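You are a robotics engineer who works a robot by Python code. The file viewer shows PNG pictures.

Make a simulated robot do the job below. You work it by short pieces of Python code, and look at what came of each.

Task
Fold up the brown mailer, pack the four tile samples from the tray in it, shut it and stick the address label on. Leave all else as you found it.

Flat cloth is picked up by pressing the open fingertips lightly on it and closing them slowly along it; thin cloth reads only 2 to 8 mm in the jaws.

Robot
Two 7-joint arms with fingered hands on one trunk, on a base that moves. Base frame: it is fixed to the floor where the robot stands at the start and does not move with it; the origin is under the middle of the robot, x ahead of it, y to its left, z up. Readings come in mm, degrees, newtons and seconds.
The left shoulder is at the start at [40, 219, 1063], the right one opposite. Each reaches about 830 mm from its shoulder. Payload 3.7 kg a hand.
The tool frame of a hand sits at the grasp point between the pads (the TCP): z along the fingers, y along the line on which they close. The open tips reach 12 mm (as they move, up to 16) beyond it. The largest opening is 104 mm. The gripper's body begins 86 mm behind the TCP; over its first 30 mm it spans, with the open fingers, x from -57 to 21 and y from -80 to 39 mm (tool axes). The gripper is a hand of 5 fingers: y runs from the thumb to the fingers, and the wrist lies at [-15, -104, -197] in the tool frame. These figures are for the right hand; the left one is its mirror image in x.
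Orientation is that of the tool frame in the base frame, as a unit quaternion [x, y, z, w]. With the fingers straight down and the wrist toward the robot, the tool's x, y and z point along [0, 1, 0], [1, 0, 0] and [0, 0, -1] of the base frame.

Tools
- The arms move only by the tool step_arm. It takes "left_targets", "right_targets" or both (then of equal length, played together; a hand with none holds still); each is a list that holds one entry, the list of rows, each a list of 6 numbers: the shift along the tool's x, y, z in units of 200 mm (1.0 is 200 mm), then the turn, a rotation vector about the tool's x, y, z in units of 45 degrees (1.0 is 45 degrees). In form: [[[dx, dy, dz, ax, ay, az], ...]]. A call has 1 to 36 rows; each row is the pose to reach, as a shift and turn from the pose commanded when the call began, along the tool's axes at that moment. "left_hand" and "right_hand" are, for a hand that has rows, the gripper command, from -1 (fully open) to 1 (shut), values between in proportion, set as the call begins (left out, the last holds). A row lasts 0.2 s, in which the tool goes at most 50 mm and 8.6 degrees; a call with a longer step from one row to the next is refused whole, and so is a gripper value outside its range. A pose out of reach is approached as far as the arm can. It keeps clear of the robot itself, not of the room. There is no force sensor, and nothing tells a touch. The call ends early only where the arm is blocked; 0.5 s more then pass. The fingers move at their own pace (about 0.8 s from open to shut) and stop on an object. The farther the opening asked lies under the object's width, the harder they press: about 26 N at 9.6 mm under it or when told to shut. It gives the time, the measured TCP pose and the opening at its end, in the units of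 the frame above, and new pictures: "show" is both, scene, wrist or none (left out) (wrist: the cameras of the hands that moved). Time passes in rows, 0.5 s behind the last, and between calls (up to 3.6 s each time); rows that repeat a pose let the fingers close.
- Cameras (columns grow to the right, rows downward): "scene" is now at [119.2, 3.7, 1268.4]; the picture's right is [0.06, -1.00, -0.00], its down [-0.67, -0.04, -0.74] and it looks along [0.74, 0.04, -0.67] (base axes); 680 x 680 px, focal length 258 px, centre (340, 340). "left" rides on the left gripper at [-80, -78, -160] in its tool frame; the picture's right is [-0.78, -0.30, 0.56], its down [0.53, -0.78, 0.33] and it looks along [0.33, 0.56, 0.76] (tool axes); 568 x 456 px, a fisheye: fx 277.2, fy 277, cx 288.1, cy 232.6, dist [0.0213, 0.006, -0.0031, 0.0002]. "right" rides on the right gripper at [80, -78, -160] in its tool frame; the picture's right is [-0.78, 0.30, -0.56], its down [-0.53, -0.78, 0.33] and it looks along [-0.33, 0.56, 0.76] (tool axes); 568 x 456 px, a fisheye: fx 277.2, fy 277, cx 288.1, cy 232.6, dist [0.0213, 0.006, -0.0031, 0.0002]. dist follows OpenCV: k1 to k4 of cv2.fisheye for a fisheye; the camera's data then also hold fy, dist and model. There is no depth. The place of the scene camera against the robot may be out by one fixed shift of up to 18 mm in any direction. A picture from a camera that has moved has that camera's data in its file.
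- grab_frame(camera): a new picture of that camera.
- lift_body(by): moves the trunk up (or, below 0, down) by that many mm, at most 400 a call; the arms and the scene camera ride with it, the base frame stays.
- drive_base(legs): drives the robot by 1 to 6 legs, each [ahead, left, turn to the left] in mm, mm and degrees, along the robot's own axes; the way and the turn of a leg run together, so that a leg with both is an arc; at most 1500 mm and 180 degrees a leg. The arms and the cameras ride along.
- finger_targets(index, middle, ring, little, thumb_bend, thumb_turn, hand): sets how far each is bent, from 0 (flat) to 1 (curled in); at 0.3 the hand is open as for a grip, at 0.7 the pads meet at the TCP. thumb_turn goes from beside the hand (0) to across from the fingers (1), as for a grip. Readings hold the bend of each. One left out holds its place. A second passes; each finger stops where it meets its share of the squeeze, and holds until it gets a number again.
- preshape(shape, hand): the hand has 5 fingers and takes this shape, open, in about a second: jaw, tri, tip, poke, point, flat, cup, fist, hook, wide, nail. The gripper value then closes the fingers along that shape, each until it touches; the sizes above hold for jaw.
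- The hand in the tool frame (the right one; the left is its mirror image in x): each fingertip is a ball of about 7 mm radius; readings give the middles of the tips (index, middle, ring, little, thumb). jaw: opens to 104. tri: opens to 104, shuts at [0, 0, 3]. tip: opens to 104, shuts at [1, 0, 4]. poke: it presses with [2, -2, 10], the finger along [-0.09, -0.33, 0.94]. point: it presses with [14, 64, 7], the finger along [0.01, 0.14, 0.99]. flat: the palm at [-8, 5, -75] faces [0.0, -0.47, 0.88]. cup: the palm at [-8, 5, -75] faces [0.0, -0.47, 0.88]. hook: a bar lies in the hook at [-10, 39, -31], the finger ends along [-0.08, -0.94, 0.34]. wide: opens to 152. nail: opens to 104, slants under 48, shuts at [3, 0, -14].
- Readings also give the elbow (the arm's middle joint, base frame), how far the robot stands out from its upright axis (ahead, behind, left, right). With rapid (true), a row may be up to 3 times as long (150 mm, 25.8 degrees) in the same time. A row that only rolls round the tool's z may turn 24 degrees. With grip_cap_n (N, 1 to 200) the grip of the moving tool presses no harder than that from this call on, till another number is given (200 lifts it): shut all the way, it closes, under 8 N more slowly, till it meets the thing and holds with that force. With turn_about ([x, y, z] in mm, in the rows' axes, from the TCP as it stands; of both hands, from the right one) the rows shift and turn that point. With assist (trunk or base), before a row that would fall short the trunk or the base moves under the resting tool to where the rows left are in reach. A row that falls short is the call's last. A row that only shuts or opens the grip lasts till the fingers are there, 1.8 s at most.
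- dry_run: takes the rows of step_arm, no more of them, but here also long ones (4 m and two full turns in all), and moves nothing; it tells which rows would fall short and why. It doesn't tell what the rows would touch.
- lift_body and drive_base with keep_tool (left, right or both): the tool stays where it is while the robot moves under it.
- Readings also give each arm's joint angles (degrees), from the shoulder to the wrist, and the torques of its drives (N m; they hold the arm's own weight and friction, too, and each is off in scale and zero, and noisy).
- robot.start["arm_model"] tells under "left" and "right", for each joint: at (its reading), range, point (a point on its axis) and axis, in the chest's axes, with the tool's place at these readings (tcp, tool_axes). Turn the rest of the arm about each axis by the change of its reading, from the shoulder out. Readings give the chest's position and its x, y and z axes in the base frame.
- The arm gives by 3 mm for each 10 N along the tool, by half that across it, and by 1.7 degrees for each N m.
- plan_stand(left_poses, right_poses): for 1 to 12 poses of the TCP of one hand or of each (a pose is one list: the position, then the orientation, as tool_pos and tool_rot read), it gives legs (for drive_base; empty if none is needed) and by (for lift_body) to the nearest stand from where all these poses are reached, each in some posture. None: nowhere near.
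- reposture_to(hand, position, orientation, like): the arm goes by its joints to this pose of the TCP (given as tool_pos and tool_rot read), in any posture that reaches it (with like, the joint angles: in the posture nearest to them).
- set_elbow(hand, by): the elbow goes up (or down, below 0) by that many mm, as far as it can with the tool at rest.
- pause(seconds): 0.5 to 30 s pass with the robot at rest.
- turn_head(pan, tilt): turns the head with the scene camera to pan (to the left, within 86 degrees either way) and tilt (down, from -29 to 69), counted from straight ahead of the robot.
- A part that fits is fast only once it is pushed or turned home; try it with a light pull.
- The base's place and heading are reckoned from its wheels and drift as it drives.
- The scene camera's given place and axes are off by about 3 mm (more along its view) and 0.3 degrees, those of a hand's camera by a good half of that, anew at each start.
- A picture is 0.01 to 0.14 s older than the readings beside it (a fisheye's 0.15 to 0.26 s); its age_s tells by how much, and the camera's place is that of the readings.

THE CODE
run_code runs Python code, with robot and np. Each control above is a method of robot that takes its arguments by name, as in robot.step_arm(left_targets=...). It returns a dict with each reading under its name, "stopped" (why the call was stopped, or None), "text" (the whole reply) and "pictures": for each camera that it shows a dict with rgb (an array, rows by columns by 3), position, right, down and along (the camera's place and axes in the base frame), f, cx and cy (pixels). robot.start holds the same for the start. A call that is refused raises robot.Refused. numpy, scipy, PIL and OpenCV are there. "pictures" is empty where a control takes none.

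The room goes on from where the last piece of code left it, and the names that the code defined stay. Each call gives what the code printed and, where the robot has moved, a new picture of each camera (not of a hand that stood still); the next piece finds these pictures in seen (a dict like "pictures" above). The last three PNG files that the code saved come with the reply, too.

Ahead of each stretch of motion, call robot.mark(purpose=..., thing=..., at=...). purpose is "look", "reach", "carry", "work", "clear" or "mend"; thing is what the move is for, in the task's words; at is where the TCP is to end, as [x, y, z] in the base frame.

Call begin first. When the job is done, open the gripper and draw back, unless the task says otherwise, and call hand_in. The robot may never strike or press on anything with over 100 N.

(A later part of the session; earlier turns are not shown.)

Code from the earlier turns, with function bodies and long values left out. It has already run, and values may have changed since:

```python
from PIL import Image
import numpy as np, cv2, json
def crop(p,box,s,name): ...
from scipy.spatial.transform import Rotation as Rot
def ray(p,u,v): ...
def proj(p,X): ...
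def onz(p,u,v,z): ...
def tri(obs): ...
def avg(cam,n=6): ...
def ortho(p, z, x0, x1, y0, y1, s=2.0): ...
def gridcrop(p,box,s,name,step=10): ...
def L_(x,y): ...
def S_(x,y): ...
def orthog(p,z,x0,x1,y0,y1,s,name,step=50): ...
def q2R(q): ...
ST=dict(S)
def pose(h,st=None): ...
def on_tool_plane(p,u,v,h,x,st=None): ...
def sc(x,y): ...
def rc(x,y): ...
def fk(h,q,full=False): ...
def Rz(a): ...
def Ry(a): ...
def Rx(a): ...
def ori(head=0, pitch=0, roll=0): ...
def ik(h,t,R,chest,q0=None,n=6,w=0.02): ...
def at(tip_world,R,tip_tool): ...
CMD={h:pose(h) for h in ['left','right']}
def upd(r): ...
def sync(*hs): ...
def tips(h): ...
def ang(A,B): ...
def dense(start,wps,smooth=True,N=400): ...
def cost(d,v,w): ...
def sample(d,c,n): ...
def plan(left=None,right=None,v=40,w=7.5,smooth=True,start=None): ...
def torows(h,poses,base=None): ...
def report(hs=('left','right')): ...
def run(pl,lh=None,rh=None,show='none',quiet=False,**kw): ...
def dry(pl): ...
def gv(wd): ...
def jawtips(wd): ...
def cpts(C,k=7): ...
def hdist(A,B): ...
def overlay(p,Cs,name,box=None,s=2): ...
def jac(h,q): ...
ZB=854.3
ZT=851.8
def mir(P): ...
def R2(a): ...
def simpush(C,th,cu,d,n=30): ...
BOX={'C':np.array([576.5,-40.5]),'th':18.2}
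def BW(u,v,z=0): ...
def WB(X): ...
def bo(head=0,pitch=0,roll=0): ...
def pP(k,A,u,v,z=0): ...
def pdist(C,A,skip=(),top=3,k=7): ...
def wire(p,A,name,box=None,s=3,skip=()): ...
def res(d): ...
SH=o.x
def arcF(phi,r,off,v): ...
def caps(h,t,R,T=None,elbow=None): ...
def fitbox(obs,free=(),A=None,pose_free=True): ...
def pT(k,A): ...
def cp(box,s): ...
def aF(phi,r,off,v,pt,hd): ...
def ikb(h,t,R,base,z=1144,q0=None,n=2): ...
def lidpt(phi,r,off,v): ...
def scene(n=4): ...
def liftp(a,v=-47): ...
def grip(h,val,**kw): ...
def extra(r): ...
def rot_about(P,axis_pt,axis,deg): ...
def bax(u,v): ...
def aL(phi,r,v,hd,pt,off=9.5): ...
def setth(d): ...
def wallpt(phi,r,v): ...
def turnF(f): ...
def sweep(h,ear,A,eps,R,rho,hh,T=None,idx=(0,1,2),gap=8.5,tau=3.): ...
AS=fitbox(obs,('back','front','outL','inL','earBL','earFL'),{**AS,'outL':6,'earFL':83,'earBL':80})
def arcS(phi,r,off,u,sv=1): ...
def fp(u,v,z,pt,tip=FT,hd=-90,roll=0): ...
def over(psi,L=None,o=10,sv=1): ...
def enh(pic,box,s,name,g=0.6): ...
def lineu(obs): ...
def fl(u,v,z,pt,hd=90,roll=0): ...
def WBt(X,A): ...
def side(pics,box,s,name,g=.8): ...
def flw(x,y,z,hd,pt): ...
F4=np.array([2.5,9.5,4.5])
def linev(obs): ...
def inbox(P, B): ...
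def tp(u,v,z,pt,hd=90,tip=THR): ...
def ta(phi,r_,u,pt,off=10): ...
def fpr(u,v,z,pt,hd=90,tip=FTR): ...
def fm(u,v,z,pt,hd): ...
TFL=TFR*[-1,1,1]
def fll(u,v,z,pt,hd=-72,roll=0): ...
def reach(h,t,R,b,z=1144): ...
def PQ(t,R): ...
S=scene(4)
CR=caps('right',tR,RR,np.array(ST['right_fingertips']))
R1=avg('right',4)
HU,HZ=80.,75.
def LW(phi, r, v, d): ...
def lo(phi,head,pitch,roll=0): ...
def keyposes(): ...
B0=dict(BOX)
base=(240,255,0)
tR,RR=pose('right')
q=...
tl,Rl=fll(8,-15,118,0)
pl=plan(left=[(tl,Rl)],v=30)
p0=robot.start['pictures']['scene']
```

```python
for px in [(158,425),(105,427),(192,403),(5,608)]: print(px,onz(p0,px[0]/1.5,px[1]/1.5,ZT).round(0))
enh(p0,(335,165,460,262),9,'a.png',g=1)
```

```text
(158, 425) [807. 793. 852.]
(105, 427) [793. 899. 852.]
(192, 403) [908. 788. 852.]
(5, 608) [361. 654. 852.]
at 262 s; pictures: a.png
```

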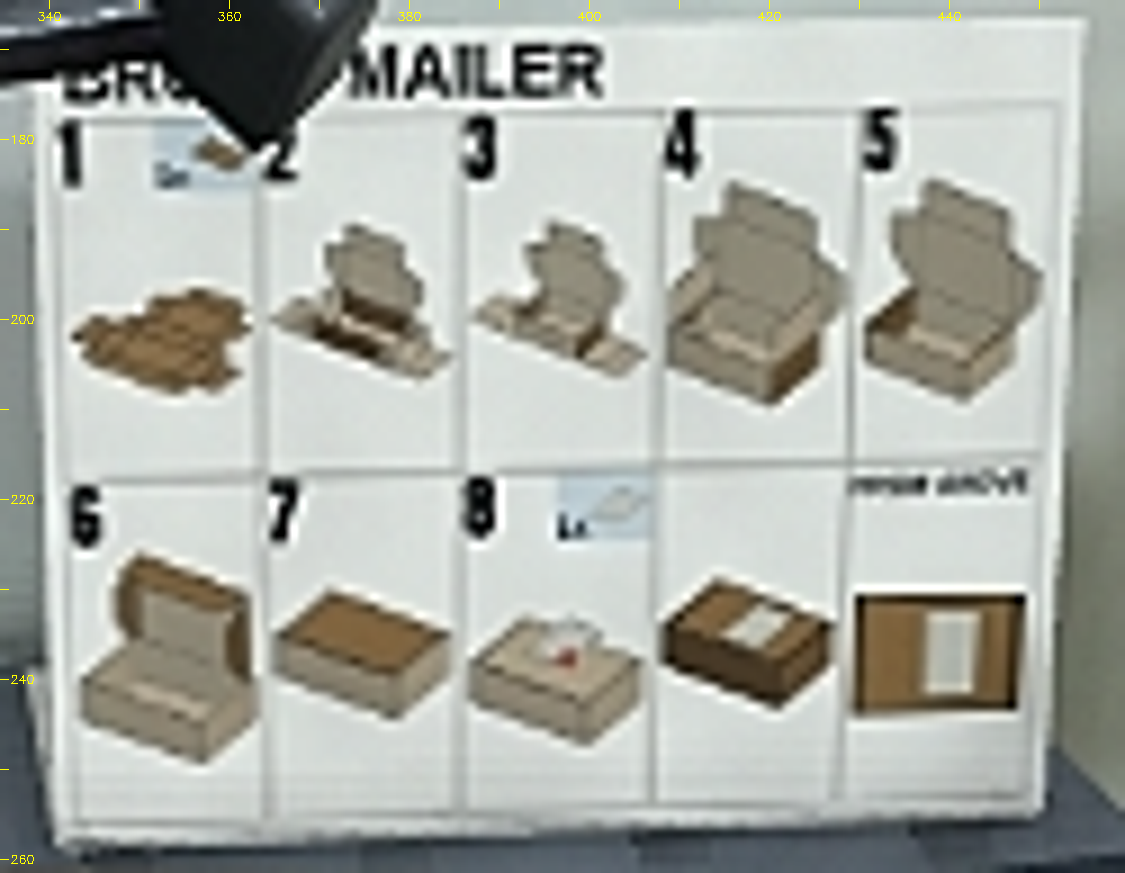

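```python
robot.mark(purpose='clear',thing='brown mailer',at=[float(x) for x in tl])
run(pl)
robot.mark(purpose='reach',thing='tile samples in the tray',at=[716.,376.,953.])
r=upd(robot.drive_base(legs=[[112,279,10]],keep_tool='right')); print(r['text'][:900])
sync('left'); print(CMD['right'][0]); report()
```

```text
left tcp [581.8  29.3 951.5] err [-0.9 -0.6 -1.8] 0.2 deg w 95.8 q [93, 47, -93, 96, 115, -59, -41] elb [ 437.  374. 1155.]
   tips tool [[-11.0, 96.5, -25.4], [11.1, 107.2, -20.0], [33.0, 97.5, -23.3], [55.8, 76.4, -37.3], [-40.6, 55.5, -47.4]] tq [11.91, 0.24, 7.36, -1.89, 0.6, 0.12, -0.03]
time_s: 269.5
left_tool_pos: [706.4, 383.6, 952.1]
left_tool_rot: [0.999, 0.051, -0.001, -0.001]
left_gripper_width: 95.8
left_shape: flat
left_bend: [0.01, 0.0, 0.0, 0.0, 0.7, 0.0]
left_fingertips: [[-11.0, 96.5, -25.4], [11.1, 107.2, -20.0], [33.0, 97.5, -23.3], [55.8, 76.4, -37.3], [-40.6, 55.5, -47.4]]
left_joint angles: [92.9, 46.8, -93.2, 96.2, 115.4, -59.3, -41.4]
left_joint torques: [11.98, 0.89, 7.53, -1.96, 0.55, 0.2, -0.13]
left_elbow: [502.7, 700.1, 1154.7]
right_tool_pos: [546.8, -167.6, 904.4]
right_tool_rot: [0.176, 0.984, 0.001, 0.002]
right_gripper_width: 6.0
right_shape: jaw
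right_bend: [0.67, 0.67, 0.68, 0.7, 0.68, 1.0]
right_fingertips: [[6.8, 11.1, 4.5], [-10.8, 11.1, 4.3], [-26.5, 11.5, 0.7], [-42.9, 7.1, -11.8], [0.2, -12.5, 3.7]]
right_joint angles: [36.7, 103.1, -54.8, 104.6, 135.5, -60.1, -83.0]
right_joint torques: [4.04, 10.63, 5.89, -0.52, 0.29, 0.07, 0.13]
r
[ 543.80567991 -171.30805447  904.3       ]
left tcp [706.4 383.6 952.1] err [0. 0. 0.] 0.0 deg w 95.8 q [93, 47, -93, 96, 115, -59, -41] elb [ 503.  700. 1155.]
   tips tool [[-11.0, 96.5, -25.4], [11.1, 107.2, -20.0], [33.0, 97.5, -23.3], [55.8, 76.4, -37.3], [-40.6, 55.5, -47.4]] tq [11.98, 0.89, 7.53, -1.96, 0.55, 0.2, -0.13]
right tcp [ 546.8 -167.6  904.4] err [3.  3.7 0.1] 0.3 deg w 6.0 q [37, 103, -55, 105, 136, -60, -83] elb [ 242. -267. 1197.]
   tips tool [[6.8, 11.1, 4.5], [-10.8, 11.1, 4.3], [-26.5, 11.5, 0.7], [-42.9, 7.1, -11.8], [0.2, -12.5, 3.7]] tq [4.04, 10.63, 5.89, -0.52, 0.29, 0.07, 0.13]
at 270 s; pictures: scene, right, left
```

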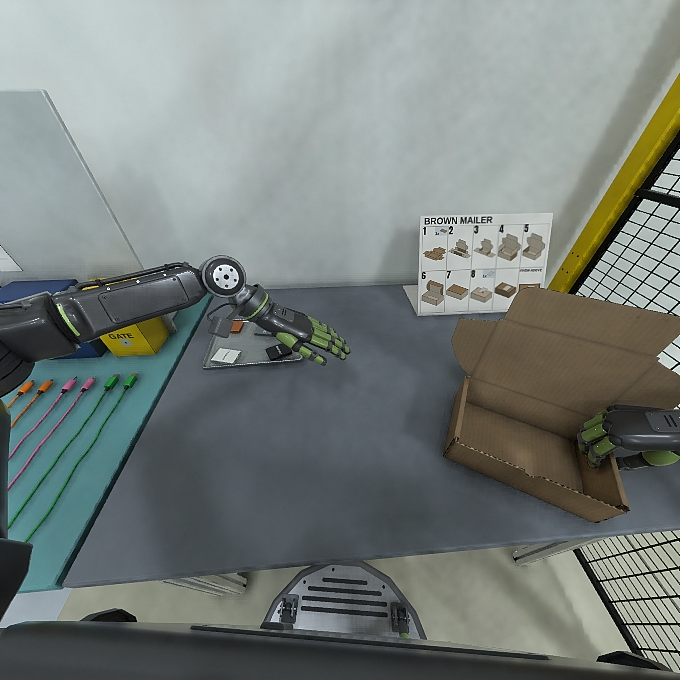

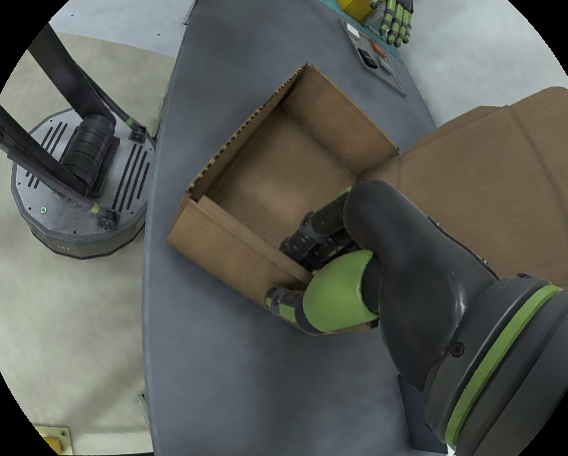

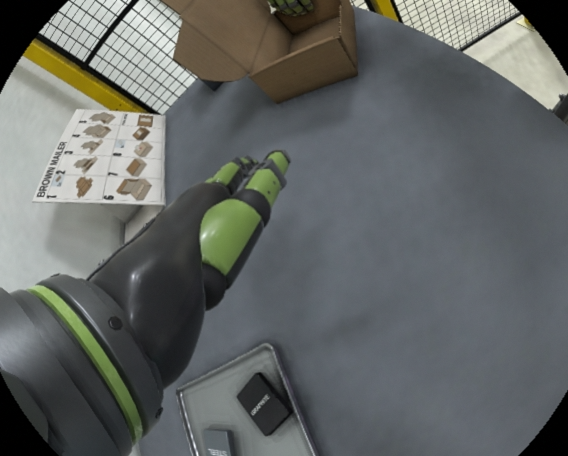

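```python
sync('right'); print(ST['robot x, y, heading'],ST['chest position'],SH)
S2=scene(8); L2=avg('left',6); R2_=avg('right',4)
enh(S2,(430,280,680,530),4,'a.png',g=0.8); enh(S2,(195,305,315,375),9,'b.png',g=0.8); enh(L2,(165,330,335,456),6,'c.png',g=0.8)
```

```text
[234.8, 262.7, -0.1] [232.0, 263.3, 1144.0] [-12.06597267   4.56174341   6.26139514]
at 270 s; pictures: a.png, b.png, c.png
```

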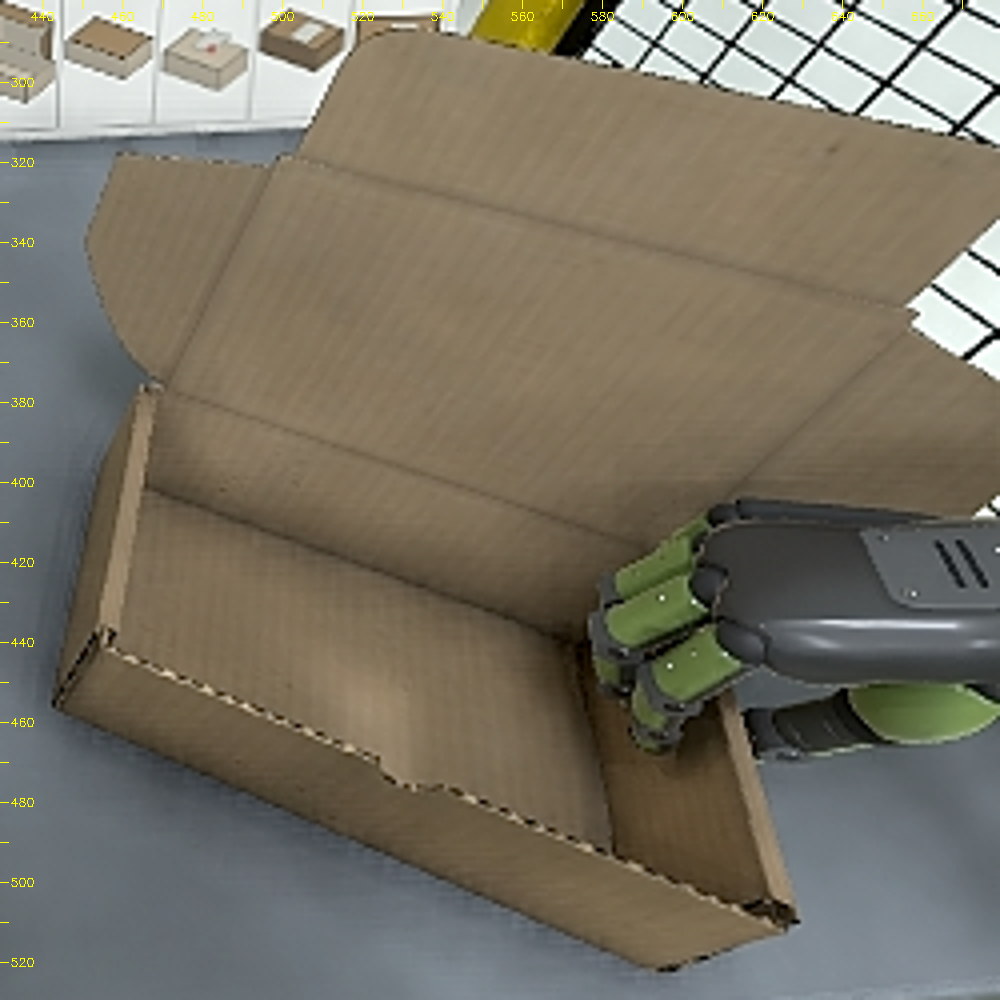

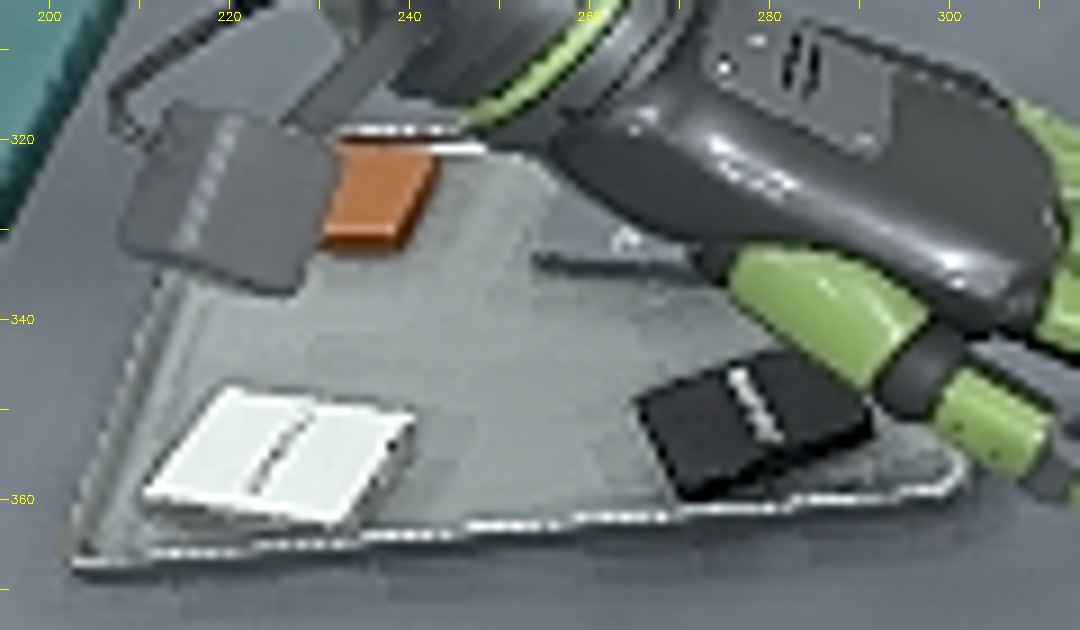

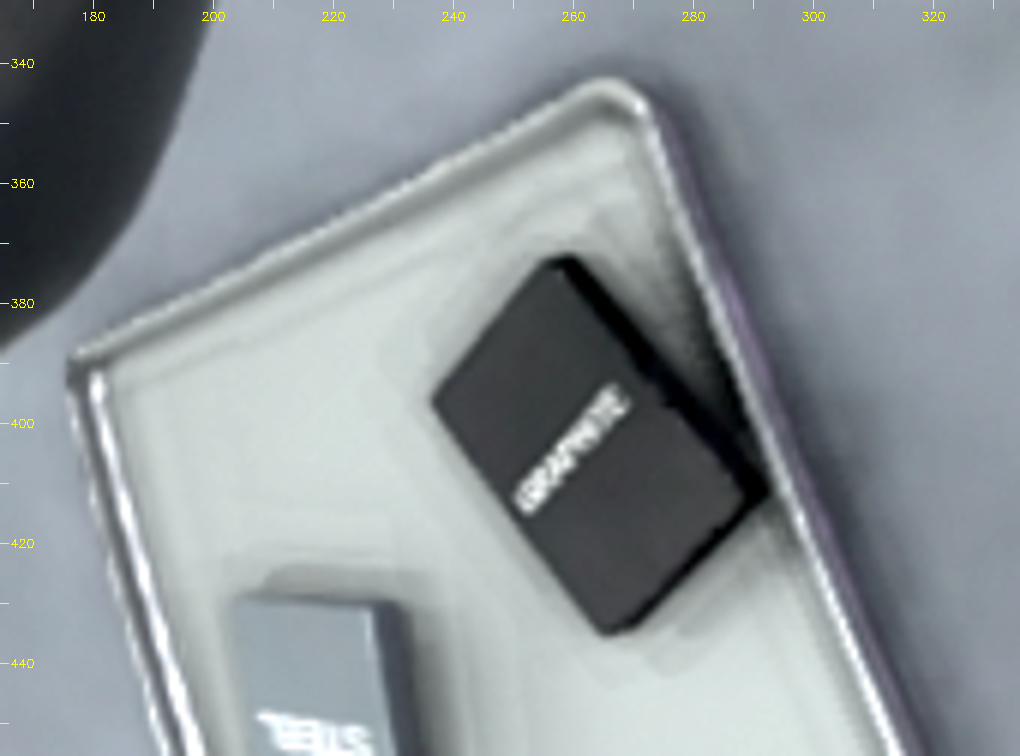

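```python
obs=[(S2,(443,456),'base',(-76,118,-2.5)),(S2,(596,522.5),'base',(-76,-118,-2.5)),(S2,(465.5,401.5),'base',(76,111,0)),(S2,(572,439.5),'base',(76,-111,0)),
(S2,(499.5,318.5),'lid',(299,109)),(S2,(659,357.5),'lid',(299,-109)),(S2,(459,318),'wingL',(271,174)),(S2,(470,377.5),'back',(151,109)),(S2,(455.5,440),'front',(-149,115)),(S2,(625,511),'front',(-149,-115))]
AS=fitbox(obs,('back','lid','wingL','front'),AS)
wire(S2,AS,'a.png',(430,280,680,530),4)
print(WB(pose('right')[0]))
for px in [(236.5,396.5),(256.5,372),(288.5,412),(265.5,435.5)]: print(onz(L2,*px,ZT+12).round(1))
for px in [(265.3,349),(270,359.5),(291.5,351.5)]: print(onz(S2,*px,ZT+12).round(1))
print(tri([(L2,265.5,435.5),(S2,265.3,349)]))
```

```text
C [590.3 -56. ] th -23.7 {'back': 88.3, 'lid': -5.4, 'front': 86.5, 'earBR': 90, 'earBL': 90, 'earFR': 90, 'earFL': 90, 'wingR': 2.5, 'wingL': -12.7, 'tuck': 0.8, 'tilt': 0, 'outL': 90, 'inL': 178, 'outR': 90, 'inR': 168} res [ 1.3  1.2 -3.5 -0.1 -5.9 -2.4  2.2  0.8  1.1 -0.5  0.5 -0.3  0.4  0.3
  1.6  0.4  1.8  1.3 -0.1 -0.6]
[   5.00431352 -119.72335676   50.1       ]
[865.1 450.6 863.8]
[827.  426.9 863.8]
[796.2 477.4 863.8]
[833.7 500.7 863.8]
[836.9 505.4 863.8]
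[798.2 482.4 863.8]
[830.9 431.6 863.8]
(array([819.11203323, 497.32392661, 880.99099759]), [0.2815285260521661, 0.2815285260521494])
at 270 s; pictures: a.png
```

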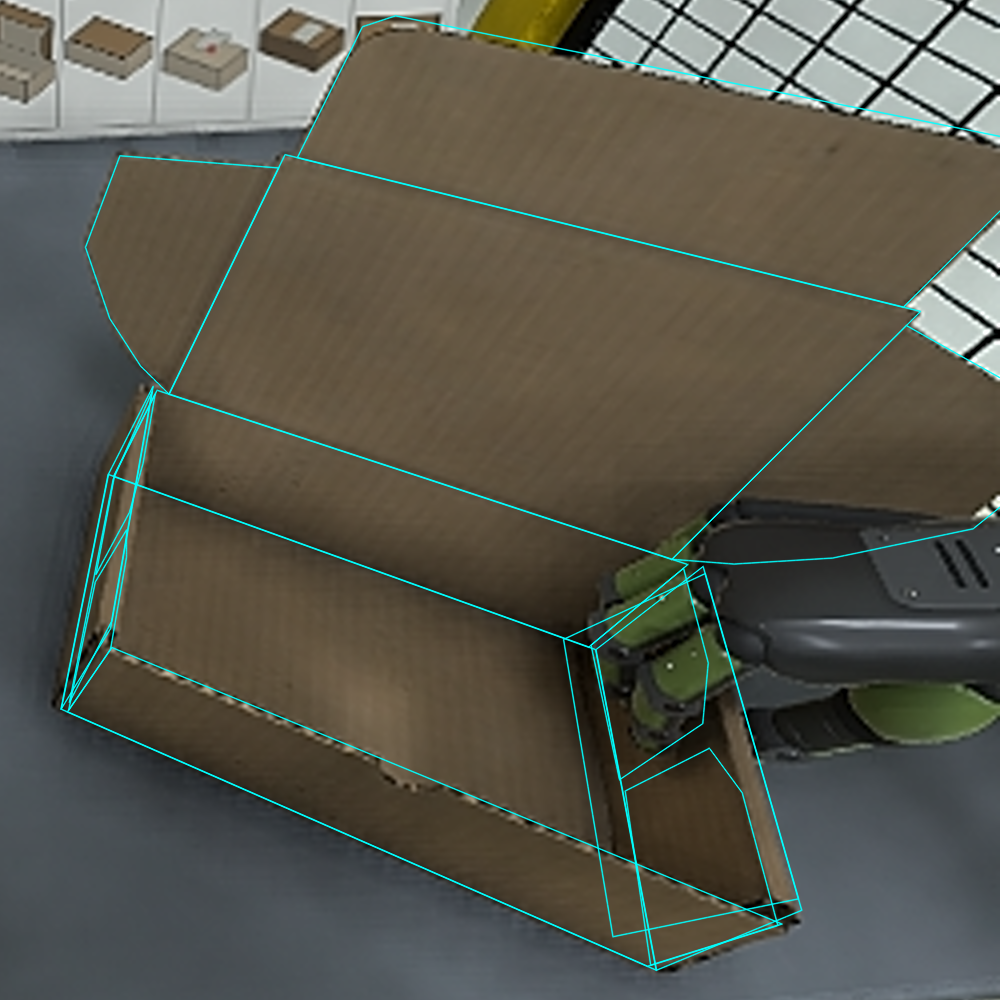

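```python
def lidframe(A):
    T=pT('lid',A); return T
def LWA(A,r,v,d): return pP('lid',A,151+r,v,d)
def lphi(A): return 180-A['back']-A['lid']
W=50; TJ=jawtips(W); print(TJ.round(1))
def wingpose(s,A,th,rho=52,r=98,b=82,hp=None,gam=0,T=TJ,extra=(0,0)):
    c,sn=np.cos(np.radians(th)),np.sin(np.radians(th))
    v=109+rho*c+9.5*sn+extra[0]; d=rho*sn-9.5*c+extra[1]
    R=lo(lphi(A) if hp is None else hp,-90*s+gam*s,b)
    return (at(LWA(A,r,s*v,d),R,T[4]*[-s,1,1]),R)
B0=dict(BOX); B1={'C':np.array([690.,145.]),'th':-2.}
tR,RR=CMD['right']; loc=WB(tR); Rloc=Rz(-BOX['th'])@RR
BOX.update(B1); tR1=BW(*loc)+[0,0,0.5]; RR1=Rz(BOX['th'])@Rloc
ready=wingpose(1,AS,-20,rho=56,extra=(42,-8)); print(ready[0].round(),WB(ready[0]).round())
BOX.update(B0)
pl=plan(left=[(np.array([760,430,1000.]),ori(-88,42)),ready],right=[(tR1,RR1)],v=28,w=7)
print(dry(pl)['text'][:120])
for (t,R),(t2,R2m) in zip(pl['left'],pl['right']):
    BOX['th']=B0['th']+np.degrees(Rot.from_matrix(R2m@RR.T).as_rotvec()[2]); BOX['C']=t2[:2]-R2(BOX['th'])@loc[:2]
    C=caps('left',t,R,jawtips(70)); print(t.round(),BOX['C'].round(),pdist(C,AS,top=2),'zmin',min(min(c[1][2],c[2][2])-c[3] for c in C).round())
BOX.update(B0)
```

```text
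[[  6.   32.    7.5]
 [-11.   32.    8. ]
 [-27.5  33.    4. ]
 [-42.5  32.6 -11.4]
 [  0.  -33.    6.5]]
[ 857.  342. 1018.] [160. 202. 164.]
23 rows; every row is in reach
left fingertips at the last pose, as now bent (base frame): [[956.0, 351.0, 1017.0], [963.0, 344.0, 995.0], [952.0, 350.0, 973.0], [931.0, 368.0, 953.0], [924.0, 380.0, 1050.0]]
right fingertips at the last pose, as now bent (base frame): [[684.0, 37.0, 901.0], [701.0, 38.0, 902.0], [717.0, 38.0, 906.0], [733.0, 34.0, 918.0], [690.0, 14.0, 901.0]]
every row is in reach
left fingertips at the last pose, as now bent (base frame): [[956.0, 351.0, 1017.0], [963.0, 344.0
[710. 388. 955.] [592. -52.] [(265.8, 'wingL', 'p2'), (280.1, 'outL', 'p0')] zmin 939.0
[716. 395. 962.] [596. -43.] [(265.9, 'wingL', 'p1'), (283.2, 'outL', 'f0')] zmin 942.0
[723. 403. 969.] [601. -34.] [(264.5, 'wingL', 'f2'), (284.8, 'outL', 'f0')] zmin 944.0
[730. 411. 977.] [606. -24.] [(259.7, 'wingL', 'f1'), (287.0, 'outL', 'f0')] zmin 947.0
[737. 418. 984.] [610. -15.] [(255.9, 'wingL', 'f1'), (290.0, 'outL', 'f0')] zmin 951.0
[746. 425. 992.] [615.  -5.] [(252.7, 'wingL', 'f1'), (293.8, 'outL', 'f0')] zmin 954.0
[ 761.  430. 1000.] [620.   4.] [(248.2, 'wingL', 'f1'), (298.2, 'outL', 'f0')] zmin 959.0
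[ 782.  428. 1006.] [624.  14.] [(236.6, 'wingL', 'f0'), (295.2, 'lid', 'f0')] zmin 963.0
[ 794.  425. 1009.] [629.  23.] [(223.6, 'wingL', 'f0'), (284.0, 'lid', 'f0')] zmin 965.0
[ 803.  421. 1011.] [634.  33.] [(210.5, 'wingL', 'f0'), (272.2, 'lid', 'f0')] zmin 967.0
[ 810.  417. 1013.] [638.  42.] [(197.3, 'wingL', 'f0'), (260.1, 'lid', 'f0')] zmin 969.0
[ 815.  413. 1014.] [643.  51.] [(184.3, 'wingL', 'f0'), (247.9, 'lid', 'f0')] zmin 972.0
[ 821.  408. 1015.] [647.  61.] [(171.5, 'wingL', 'f0'), (235.7, 'lid', 'f0')] zmin 975.0
[ 826.  403. 1015.] [652.  70.] [(158.9, 'wingL', 'f0'), (223.6, 'lid', 'f0')] zmin 978.0
[ 830.  397. 1016.] [657.  79.] [(146.7, 'wingL', 'f0'), (211.4, 'lid', 'f0')] zmin 978.0
[ 834.  391. 1016.] [661.  88.] [(135.0, 'wingL', 'f0'), (199.4, 'lid', 'f0')] zmin 975.0
[ 838.  385. 1017.] [666.  97.] [(123.9, 'wingL', 'f0'), (187.3, 'lid', 'f0')] zmin 972.0
[ 842.  378. 1017.] [670. 106.] [(110.8, 'wingL', 'th'), (174.2, 'lid', 'th')] zmin 971.0
[ 845.  371. 1017.] [675. 115.] [(91.0, 'wingL', 'th'), (154.7, 'lid', 'th')] zmin 970.0
[ 849.  363. 1018.] [679. 124.] [(70.7, 'wingL', 'th'), (134.8, 'lid', 'th')] zmin 970.0
[ 852.  354. 1018.] [684. 133.] [(50.0, 'wingL', 'th'), (114.5, 'lid', 'th')] zmin 964.0
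[ 855.  346. 1018.] [688. 141.] [(32.2, 'wingL', 'th'), (96.9, 'lid', 'th')] zmin 960.0
[ 857.  342. 1018.] [690. 145.] [(22.9, 'wingL', 'th'), (87.5, 'lid', 'th')] zmin 957.0
at 270 s; pictures: scene
```

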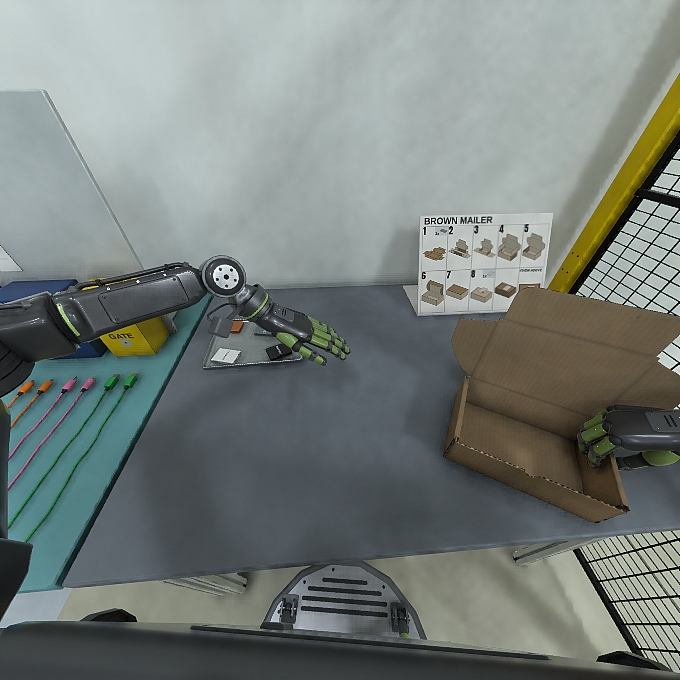

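```python
BOX.update(B1); ready=wingpose(1,AS,-20,rho=56,extra=(52,-8)); BOX.update(B0)
pl=plan(left=[ready],right=[(tR1,RR1)],v=28,w=7.5)
d=dry(pl); print(d['text'][:60])
if 'every row' in d['text']:
    robot.mark(purpose='reach',thing='brown mailer, left wing of the lid',at=[float(x) for x in ready[0]])
    upd(robot.preshape(shape='jaw',hand='left'))
    robot.mark(purpose='carry',thing='brown mailer',at=[float(x) for x in tR1])
    run(pl,lh=gv(W),rh=gv(3)); BOX.update(B1)
    S3=scene(6); L3=avg('left',4); R3=avg('right',4)
    wire(S3,AS,'a.png',(310,240,530,470),4)
```

```text
17 rows; every row is in reach
left fingertips at the last pose, as now bent (base frame): [[956.0, 361.0, 1017.0], [964.0, 354.0, 995.0], [953.0, 360.0, 973.0], [932.0, 378.0, 953.0], [925.0, 390.0, 1050.0]]
right fingertips at the last pose, as now bent (base frame): [[684.0, 37.0, 901.0], [701.0, 38.0, 902.0], [717.0, 38.0, 906.0], [733.0, 34.0, 918.0], [690.0, 14.0, 901.0]]
every row is in reach
left fingertips at the last pose, as n
left tcp [ 857.1  352.9 1020. ] err [0.2 1.4 2.2] 0.3 deg w 49.8 q [57, 36, -54, 65, 142, -43, 13] elb [ 506.  657. 1016.]
   tips tool [[-5.6, 32.2, 4.0], [11.5, 32.4, 3.9], [27.4, 32.8, -0.6], [42.0, 34.8, -11.2], [-0.2, -32.8, 3.4]] tq [13.56, 3.89, 6.92, 2.11, 0.86, -0.29, -0.21]
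right tcp [689.9  24.7 906. ] err [-0.9 -0.5  1.1] 0.3 deg w 6.9 q [56, 53, -48, 92, 103, -84, -60] elb [ 441. -198. 1042.]
   tips tool [[6.2, 10.3, 4.2], [-11.1, 8.0, 3.1], [-28.7, 8.0, -0.2], [-42.0, 7.0, -13.0], [-0.2, -9.7, 1.6]] tq [11.34, 5.37, 6.2, 3.29, 0.48, 0.78, 0.0]
at 275 s; pictures: scene, right, left, a.png
```

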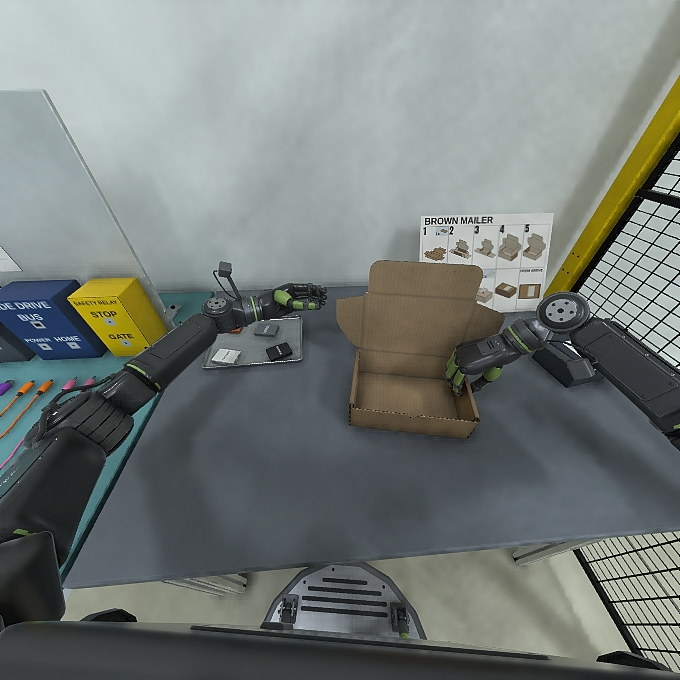

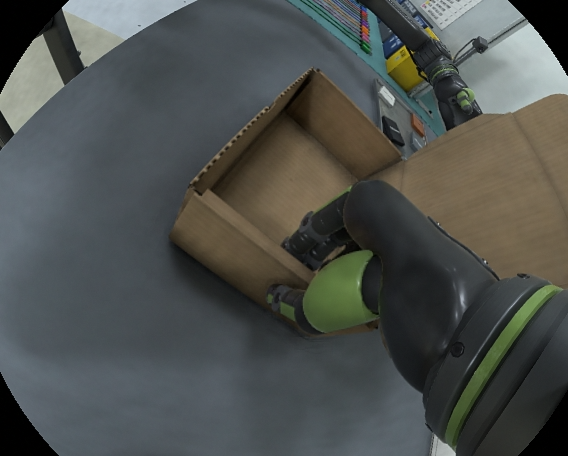

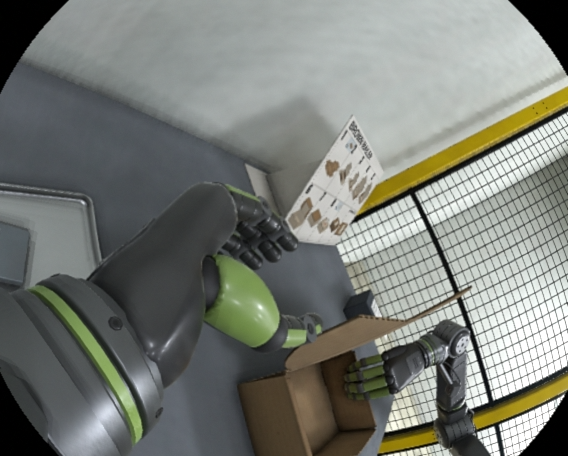

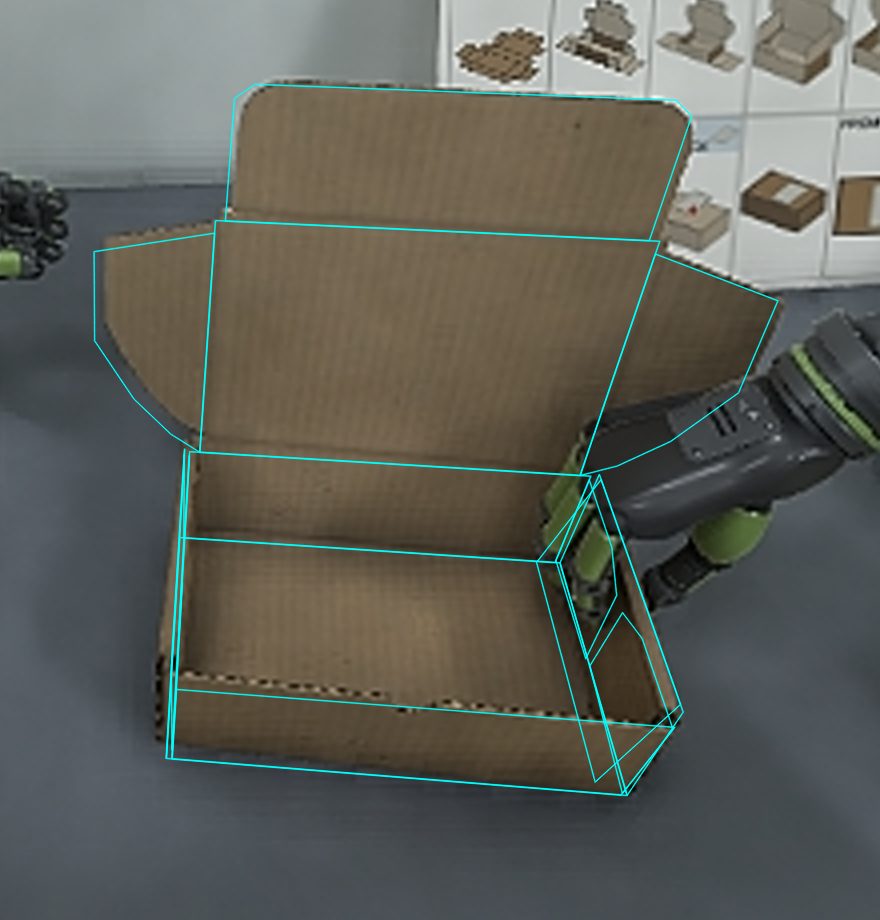

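```python
enh(S3,(330,250,510,450),5,'a.png',g=0.8); enh(L3,(225,275,485,456),4,'b.png',g=0.8); enh(R3,(160,55,420,345),3.5,'c.png',g=0.8)
```

```text
at 275 s; pictures: a.png, b.png, c.png
```

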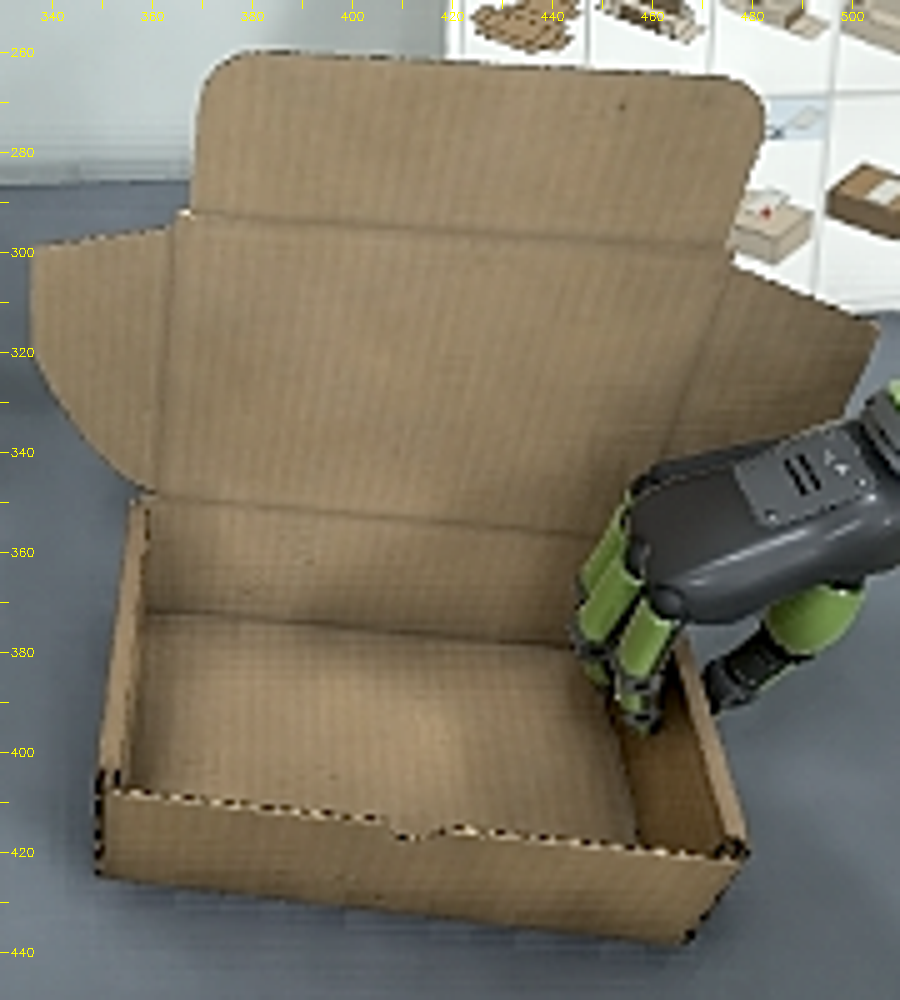

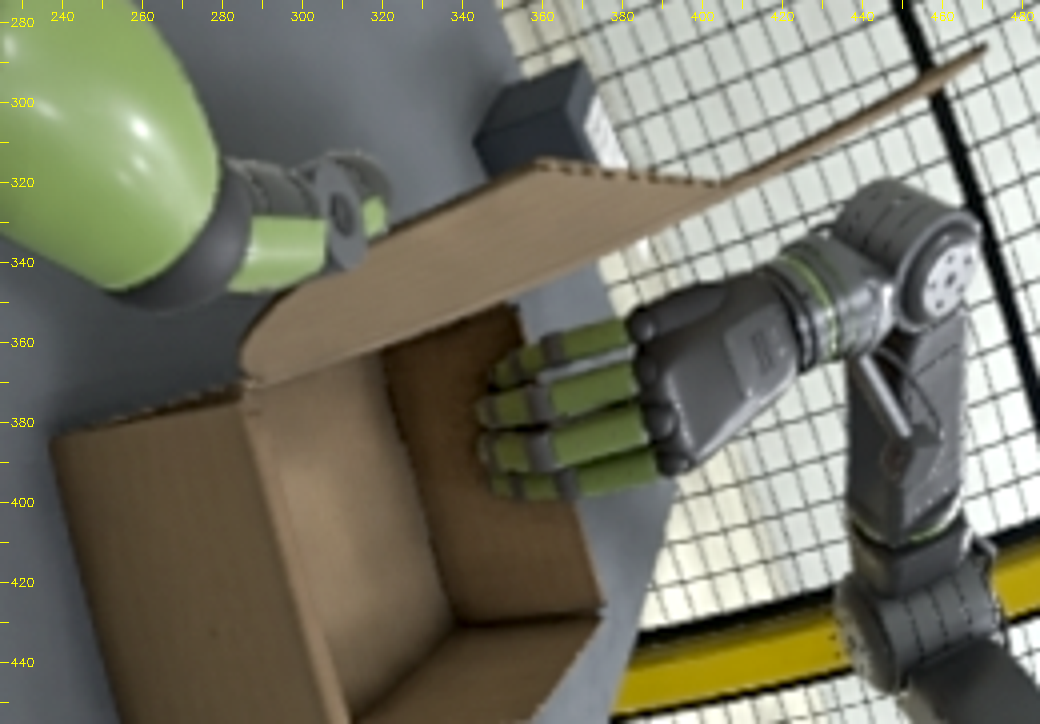

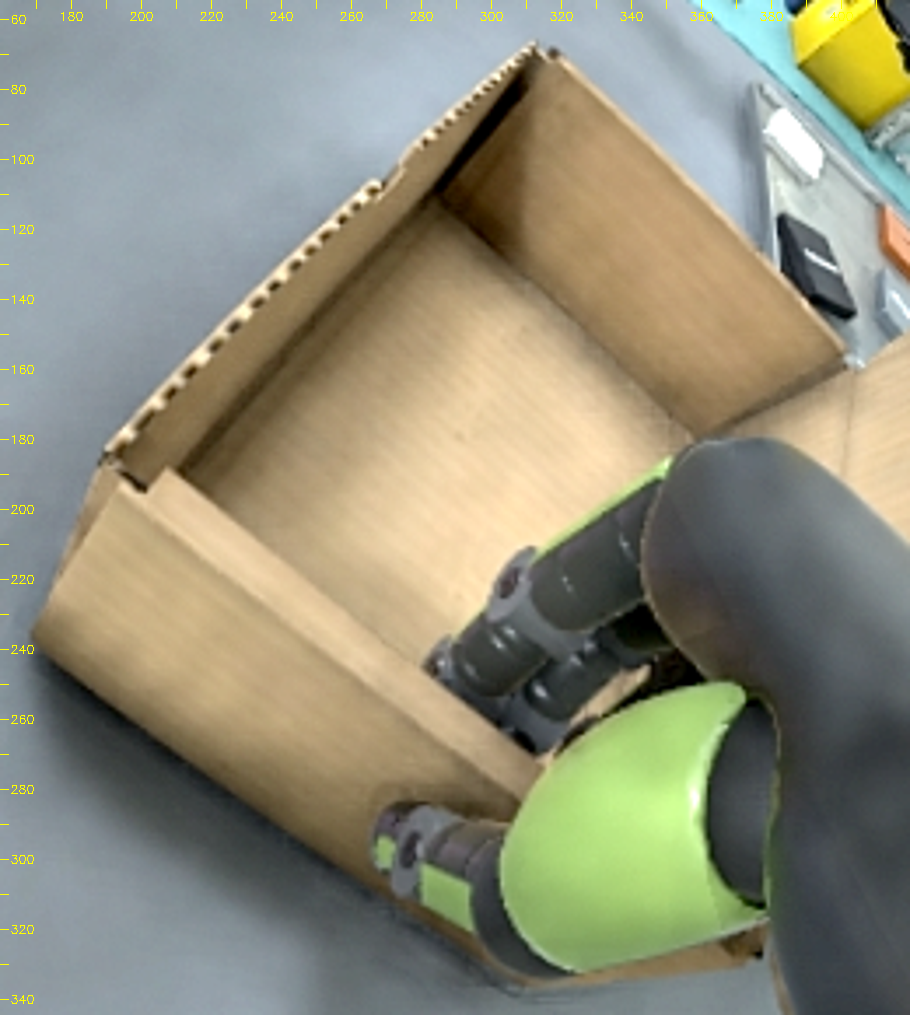

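```python
obs=[(S3,(349,424.5),'base',(-76,118,-2.5)),(S3,(467,438.3),'base',(-76,-118,-2.5)),(S3,(365,291.8),'lid',(299,109)),(S3,(335.8,299.3),'wingL',(271,174)),(S3,(505.5,314.3),'wingR',(271,-174)),(S3,(360.5,348.5),'back',(151,109)),(S3,(352,407.7),'front',(-149,115)),(S3,(476.5,421),'front',(-149,-115)),
(L3,(237,385),'base',(76,118,-2.5)),(L3,(359,314.5),'wingL',(271,174)),(L3,(405,321),'lid',(299,109)),(L3,(338,431),'base',(-76,-111,0)),(R3,(169,235),'base',(-76,-118,-2.5)),(R3,(285,110),'base',(-76,111,0))]
A3=fitbox(obs,('back','lid','wingL','wingR','front','roll','dz'),AS)
print(WB(pose('right')[0]))
for px in [(193,193),(207,188),(313,273),(305,282)]: print('topR',WB(onz(R3,*px,ZB+75)).round(1))
```

```text
C [694.7 143.8] th -5.2 {'back': 69.3, 'lid': 23.0, 'front': 86.7, 'earBR': 90, 'earBL': 90, 'earFR': 90, 'earFL': 90, 'wingR': -0.3, 'wingL': -12.9, 'tuck': 0.8, 'tilt': 0, 'outL': 90, 'inL': 178, 'outR': 90, 'inR': 168, 'roll': -1.0, 'dz': -1.3} res [ 0.8  0.9 -2.6  1.1 -0.5  2.9  0.   0.5 -1.2  0.6  1.5 -3.6 -0.6 -0.4
 -0.8  0.5  1.1  0.5 -0.9  0.1  3.7 -1.8  2.3  4.4  1.9  1.3 -3.   2.8]
[   6.04706792 -119.03166955   51.7       ]
topR [ -78.2 -120.6   75. ]
topR [ -74.  -111.9   75. ]
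topR [  11.3 -111.1   75. ]
topR [   8.5 -120.3   75. ]
at 275 s; pictures: none, as the robot has not moved
```

```python
for nm,o in {'lidTL':[(S3,365,291.8),(L3,405,321)],'wingtip':[(S3,335.8,299.3),(L3,359,314.5)],'hingeL':[(S3,360.5,348.5),(L3,288,371),(R3,404,160)],'frontTR':[(S3,476.5,421),(L3,374.5,427),(R3,190,185)],'frontTL':[(S3,352,407.7),(R3,312,67.5)],'frontBR':[(S3,467,438.3),(R3,169,235)],'wallBL':[(S3,356,350),(L3,284,373.5)]}.items():
    X,e=tri(o); print(nm,WB(X).round(1),np.round(e,1))
print(WB(onz(L3,237,385,ZT)).round(1),WB(onz(L3,338,431,ZB)).round(1),WB(onz(R3,285,110,ZB)).round(1),WB(onz(R3,358,179,ZB)).round(1),WB(onz(S3,349,424.5,ZT)).round(1),WB(onz(S3,467,438.3,ZT)).round(1),WB(onz(R3,169,235,ZT)).round(1),WB(onz(S3,360,372.3,ZB)).round(1),WB(onz(S3,440,378.3,ZB)).round(1))
```

```text
lidTL [ 98.6 112.9 214.9] [4.8 4.8]
wingtip [112.1 175.8 187.3] [0.4 0.4]
hingeL [ 80.2 115.   73.5] [3.1 2.7 3.3]
frontTR [ -77.6 -116.7   70.4] [0.6 5.2 5.6]
frontTL [-85.4 114.4  73.8] [1.4 1.4]
frontBR [ -77.2 -120.8    5.3] [0.3 0.3]
wallBL [ 80.  122.7  69.8] [0.3 0.3]
[ 77.1 123.3  -2.5] [ -65.1 -108.     0. ] [-75.6 115.9   0. ] [ 65.5 117.    0. ] [-76.1 119.8  -2.5] [ -72.4 -124.1   -2.5] [ -77.9 -117.8   -2.5] [ 71.5 108.9   0. ] [ 80.4 -90.6   0. ]
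at 275 s; pictures: none, as the robot has not moved
```

```python
BOX['C']=np.array([694.5,145.5]); BOX['th']=-5.0
AS.update(back=87,lid=-5.5,wingL=-14,wingR=0,front=85,inR=178,roll=0,dz=0)
F4r=F4*[-1,1,1]; vR=WB(pose('right')[0])[1]+1.5; uR=WB(pose('right')[0])[0]; print(uR,vR)
w1=[(BW(uR,vR-2,72),bo(90,6)),(BW(uR-2,vR-6,88),bo(90,22)),fpr(2,vR,91,38,tip=F4r)]
p1=plan(right=w1,v=18,w=7.5)
for t,R in p1['right']: print(WB(t).round(),pdist(caps('right',t,R,jawtips(24)),AS,top=2))
p2=plan(right=[fpr(2,vR,69,38,tip=F4r)],v=6,start={'right':w1[-1]})
print(dry(p1)['text'][:50],len(p2['right']))
```

```text
5.945918112695054 -119.24123594612209
[   7. -120.   59.] [(5.4, 'inR', 'f0'), (6.9, 'earBR', 'f1')]
[   6. -121.   73.] [(5.9, 'earBR', 'f1'), (5.9, 'inR', 'f0')]
[   5. -123.   83.] [(5.1, 'inR', 'f0'), (7.6, 'outR', 'f0')]
[   4. -125.   88.] [(6.4, 'inR', 'f1'), (8.4, 'outR', 'f1')]
[   2. -127.   88.] [(7.1, 'inR', 'f1'), (8.8, 'outR', 'f1')]
[   1. -129.   89.] [(7.9, 'inR', 'f1'), (9.3, 'outR', 'f1')]
[  -1. -129.   89.] [(8.5, 'inR', 'f1'), (9.6, 'outR', 'f1')]
7 rows; every row is in reach
right fingertips at the last pose, as now bent (base frame): [[677.0, 29.0, 947.0], [694.0, 26.0, 947.0], [710.0, 22.0, 948.0], [723.0, 12.0, 958.0], [681.0, 11.0, 936.0]]
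every row is in reach
right fingertips at the last 4
at 275 s; pictures: scene
```

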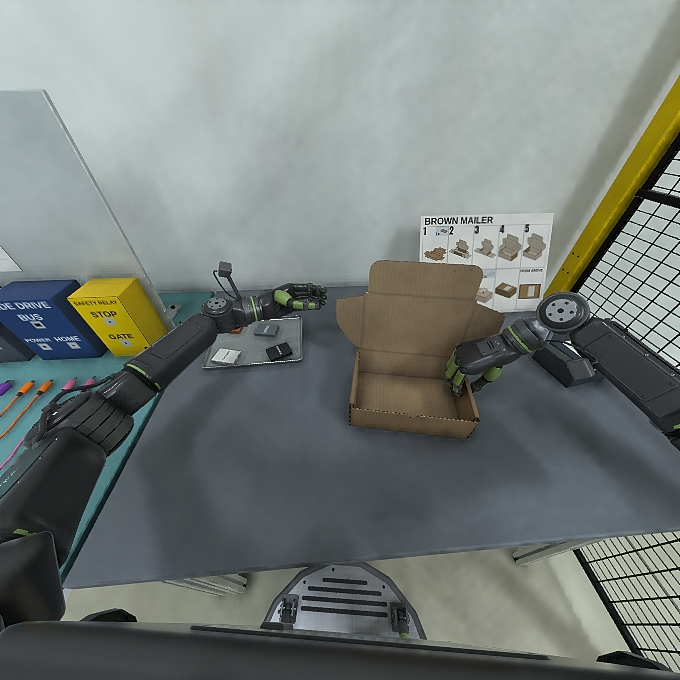

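```python
robot.mark(purpose='reach',thing='brown mailer, top of the right side wall',at=[float(x) for x in w1[-1][0]])
run(p1,rh=gv(24))
S4=scene(6); L4=avg('left',4); R4=avg('right',4)
enh(S4,(330,250,510,450),5,'a.png',g=0.8); enh(L4,(225,275,485,456),4,'b.png',g=0.8); enh(R4,(160,130,420,420),3.5,'c.png',g=0.8)
```

```text
right tcp [683.5  18.4 942.8] err [ 0.8  1.9 -0.2] 0.3 deg w 24.6 q [36, 58, -31, 84, 137, -77, -80] elb [ 386. -218. 1014.]
   tips tool [[5.9, 18.4, 4.0], [-10.8, 18.9, 4.4], [-27.9, 20.8, 0.2], [-43.3, 21.1, -12.4], [-0.9, -20.2, 2.6]] tq [9.65, 8.25, 5.77, 3.92, 0.74, 0.53, 0.08]
at 278 s; pictures: scene, right, a.png, b.png, c.png
```

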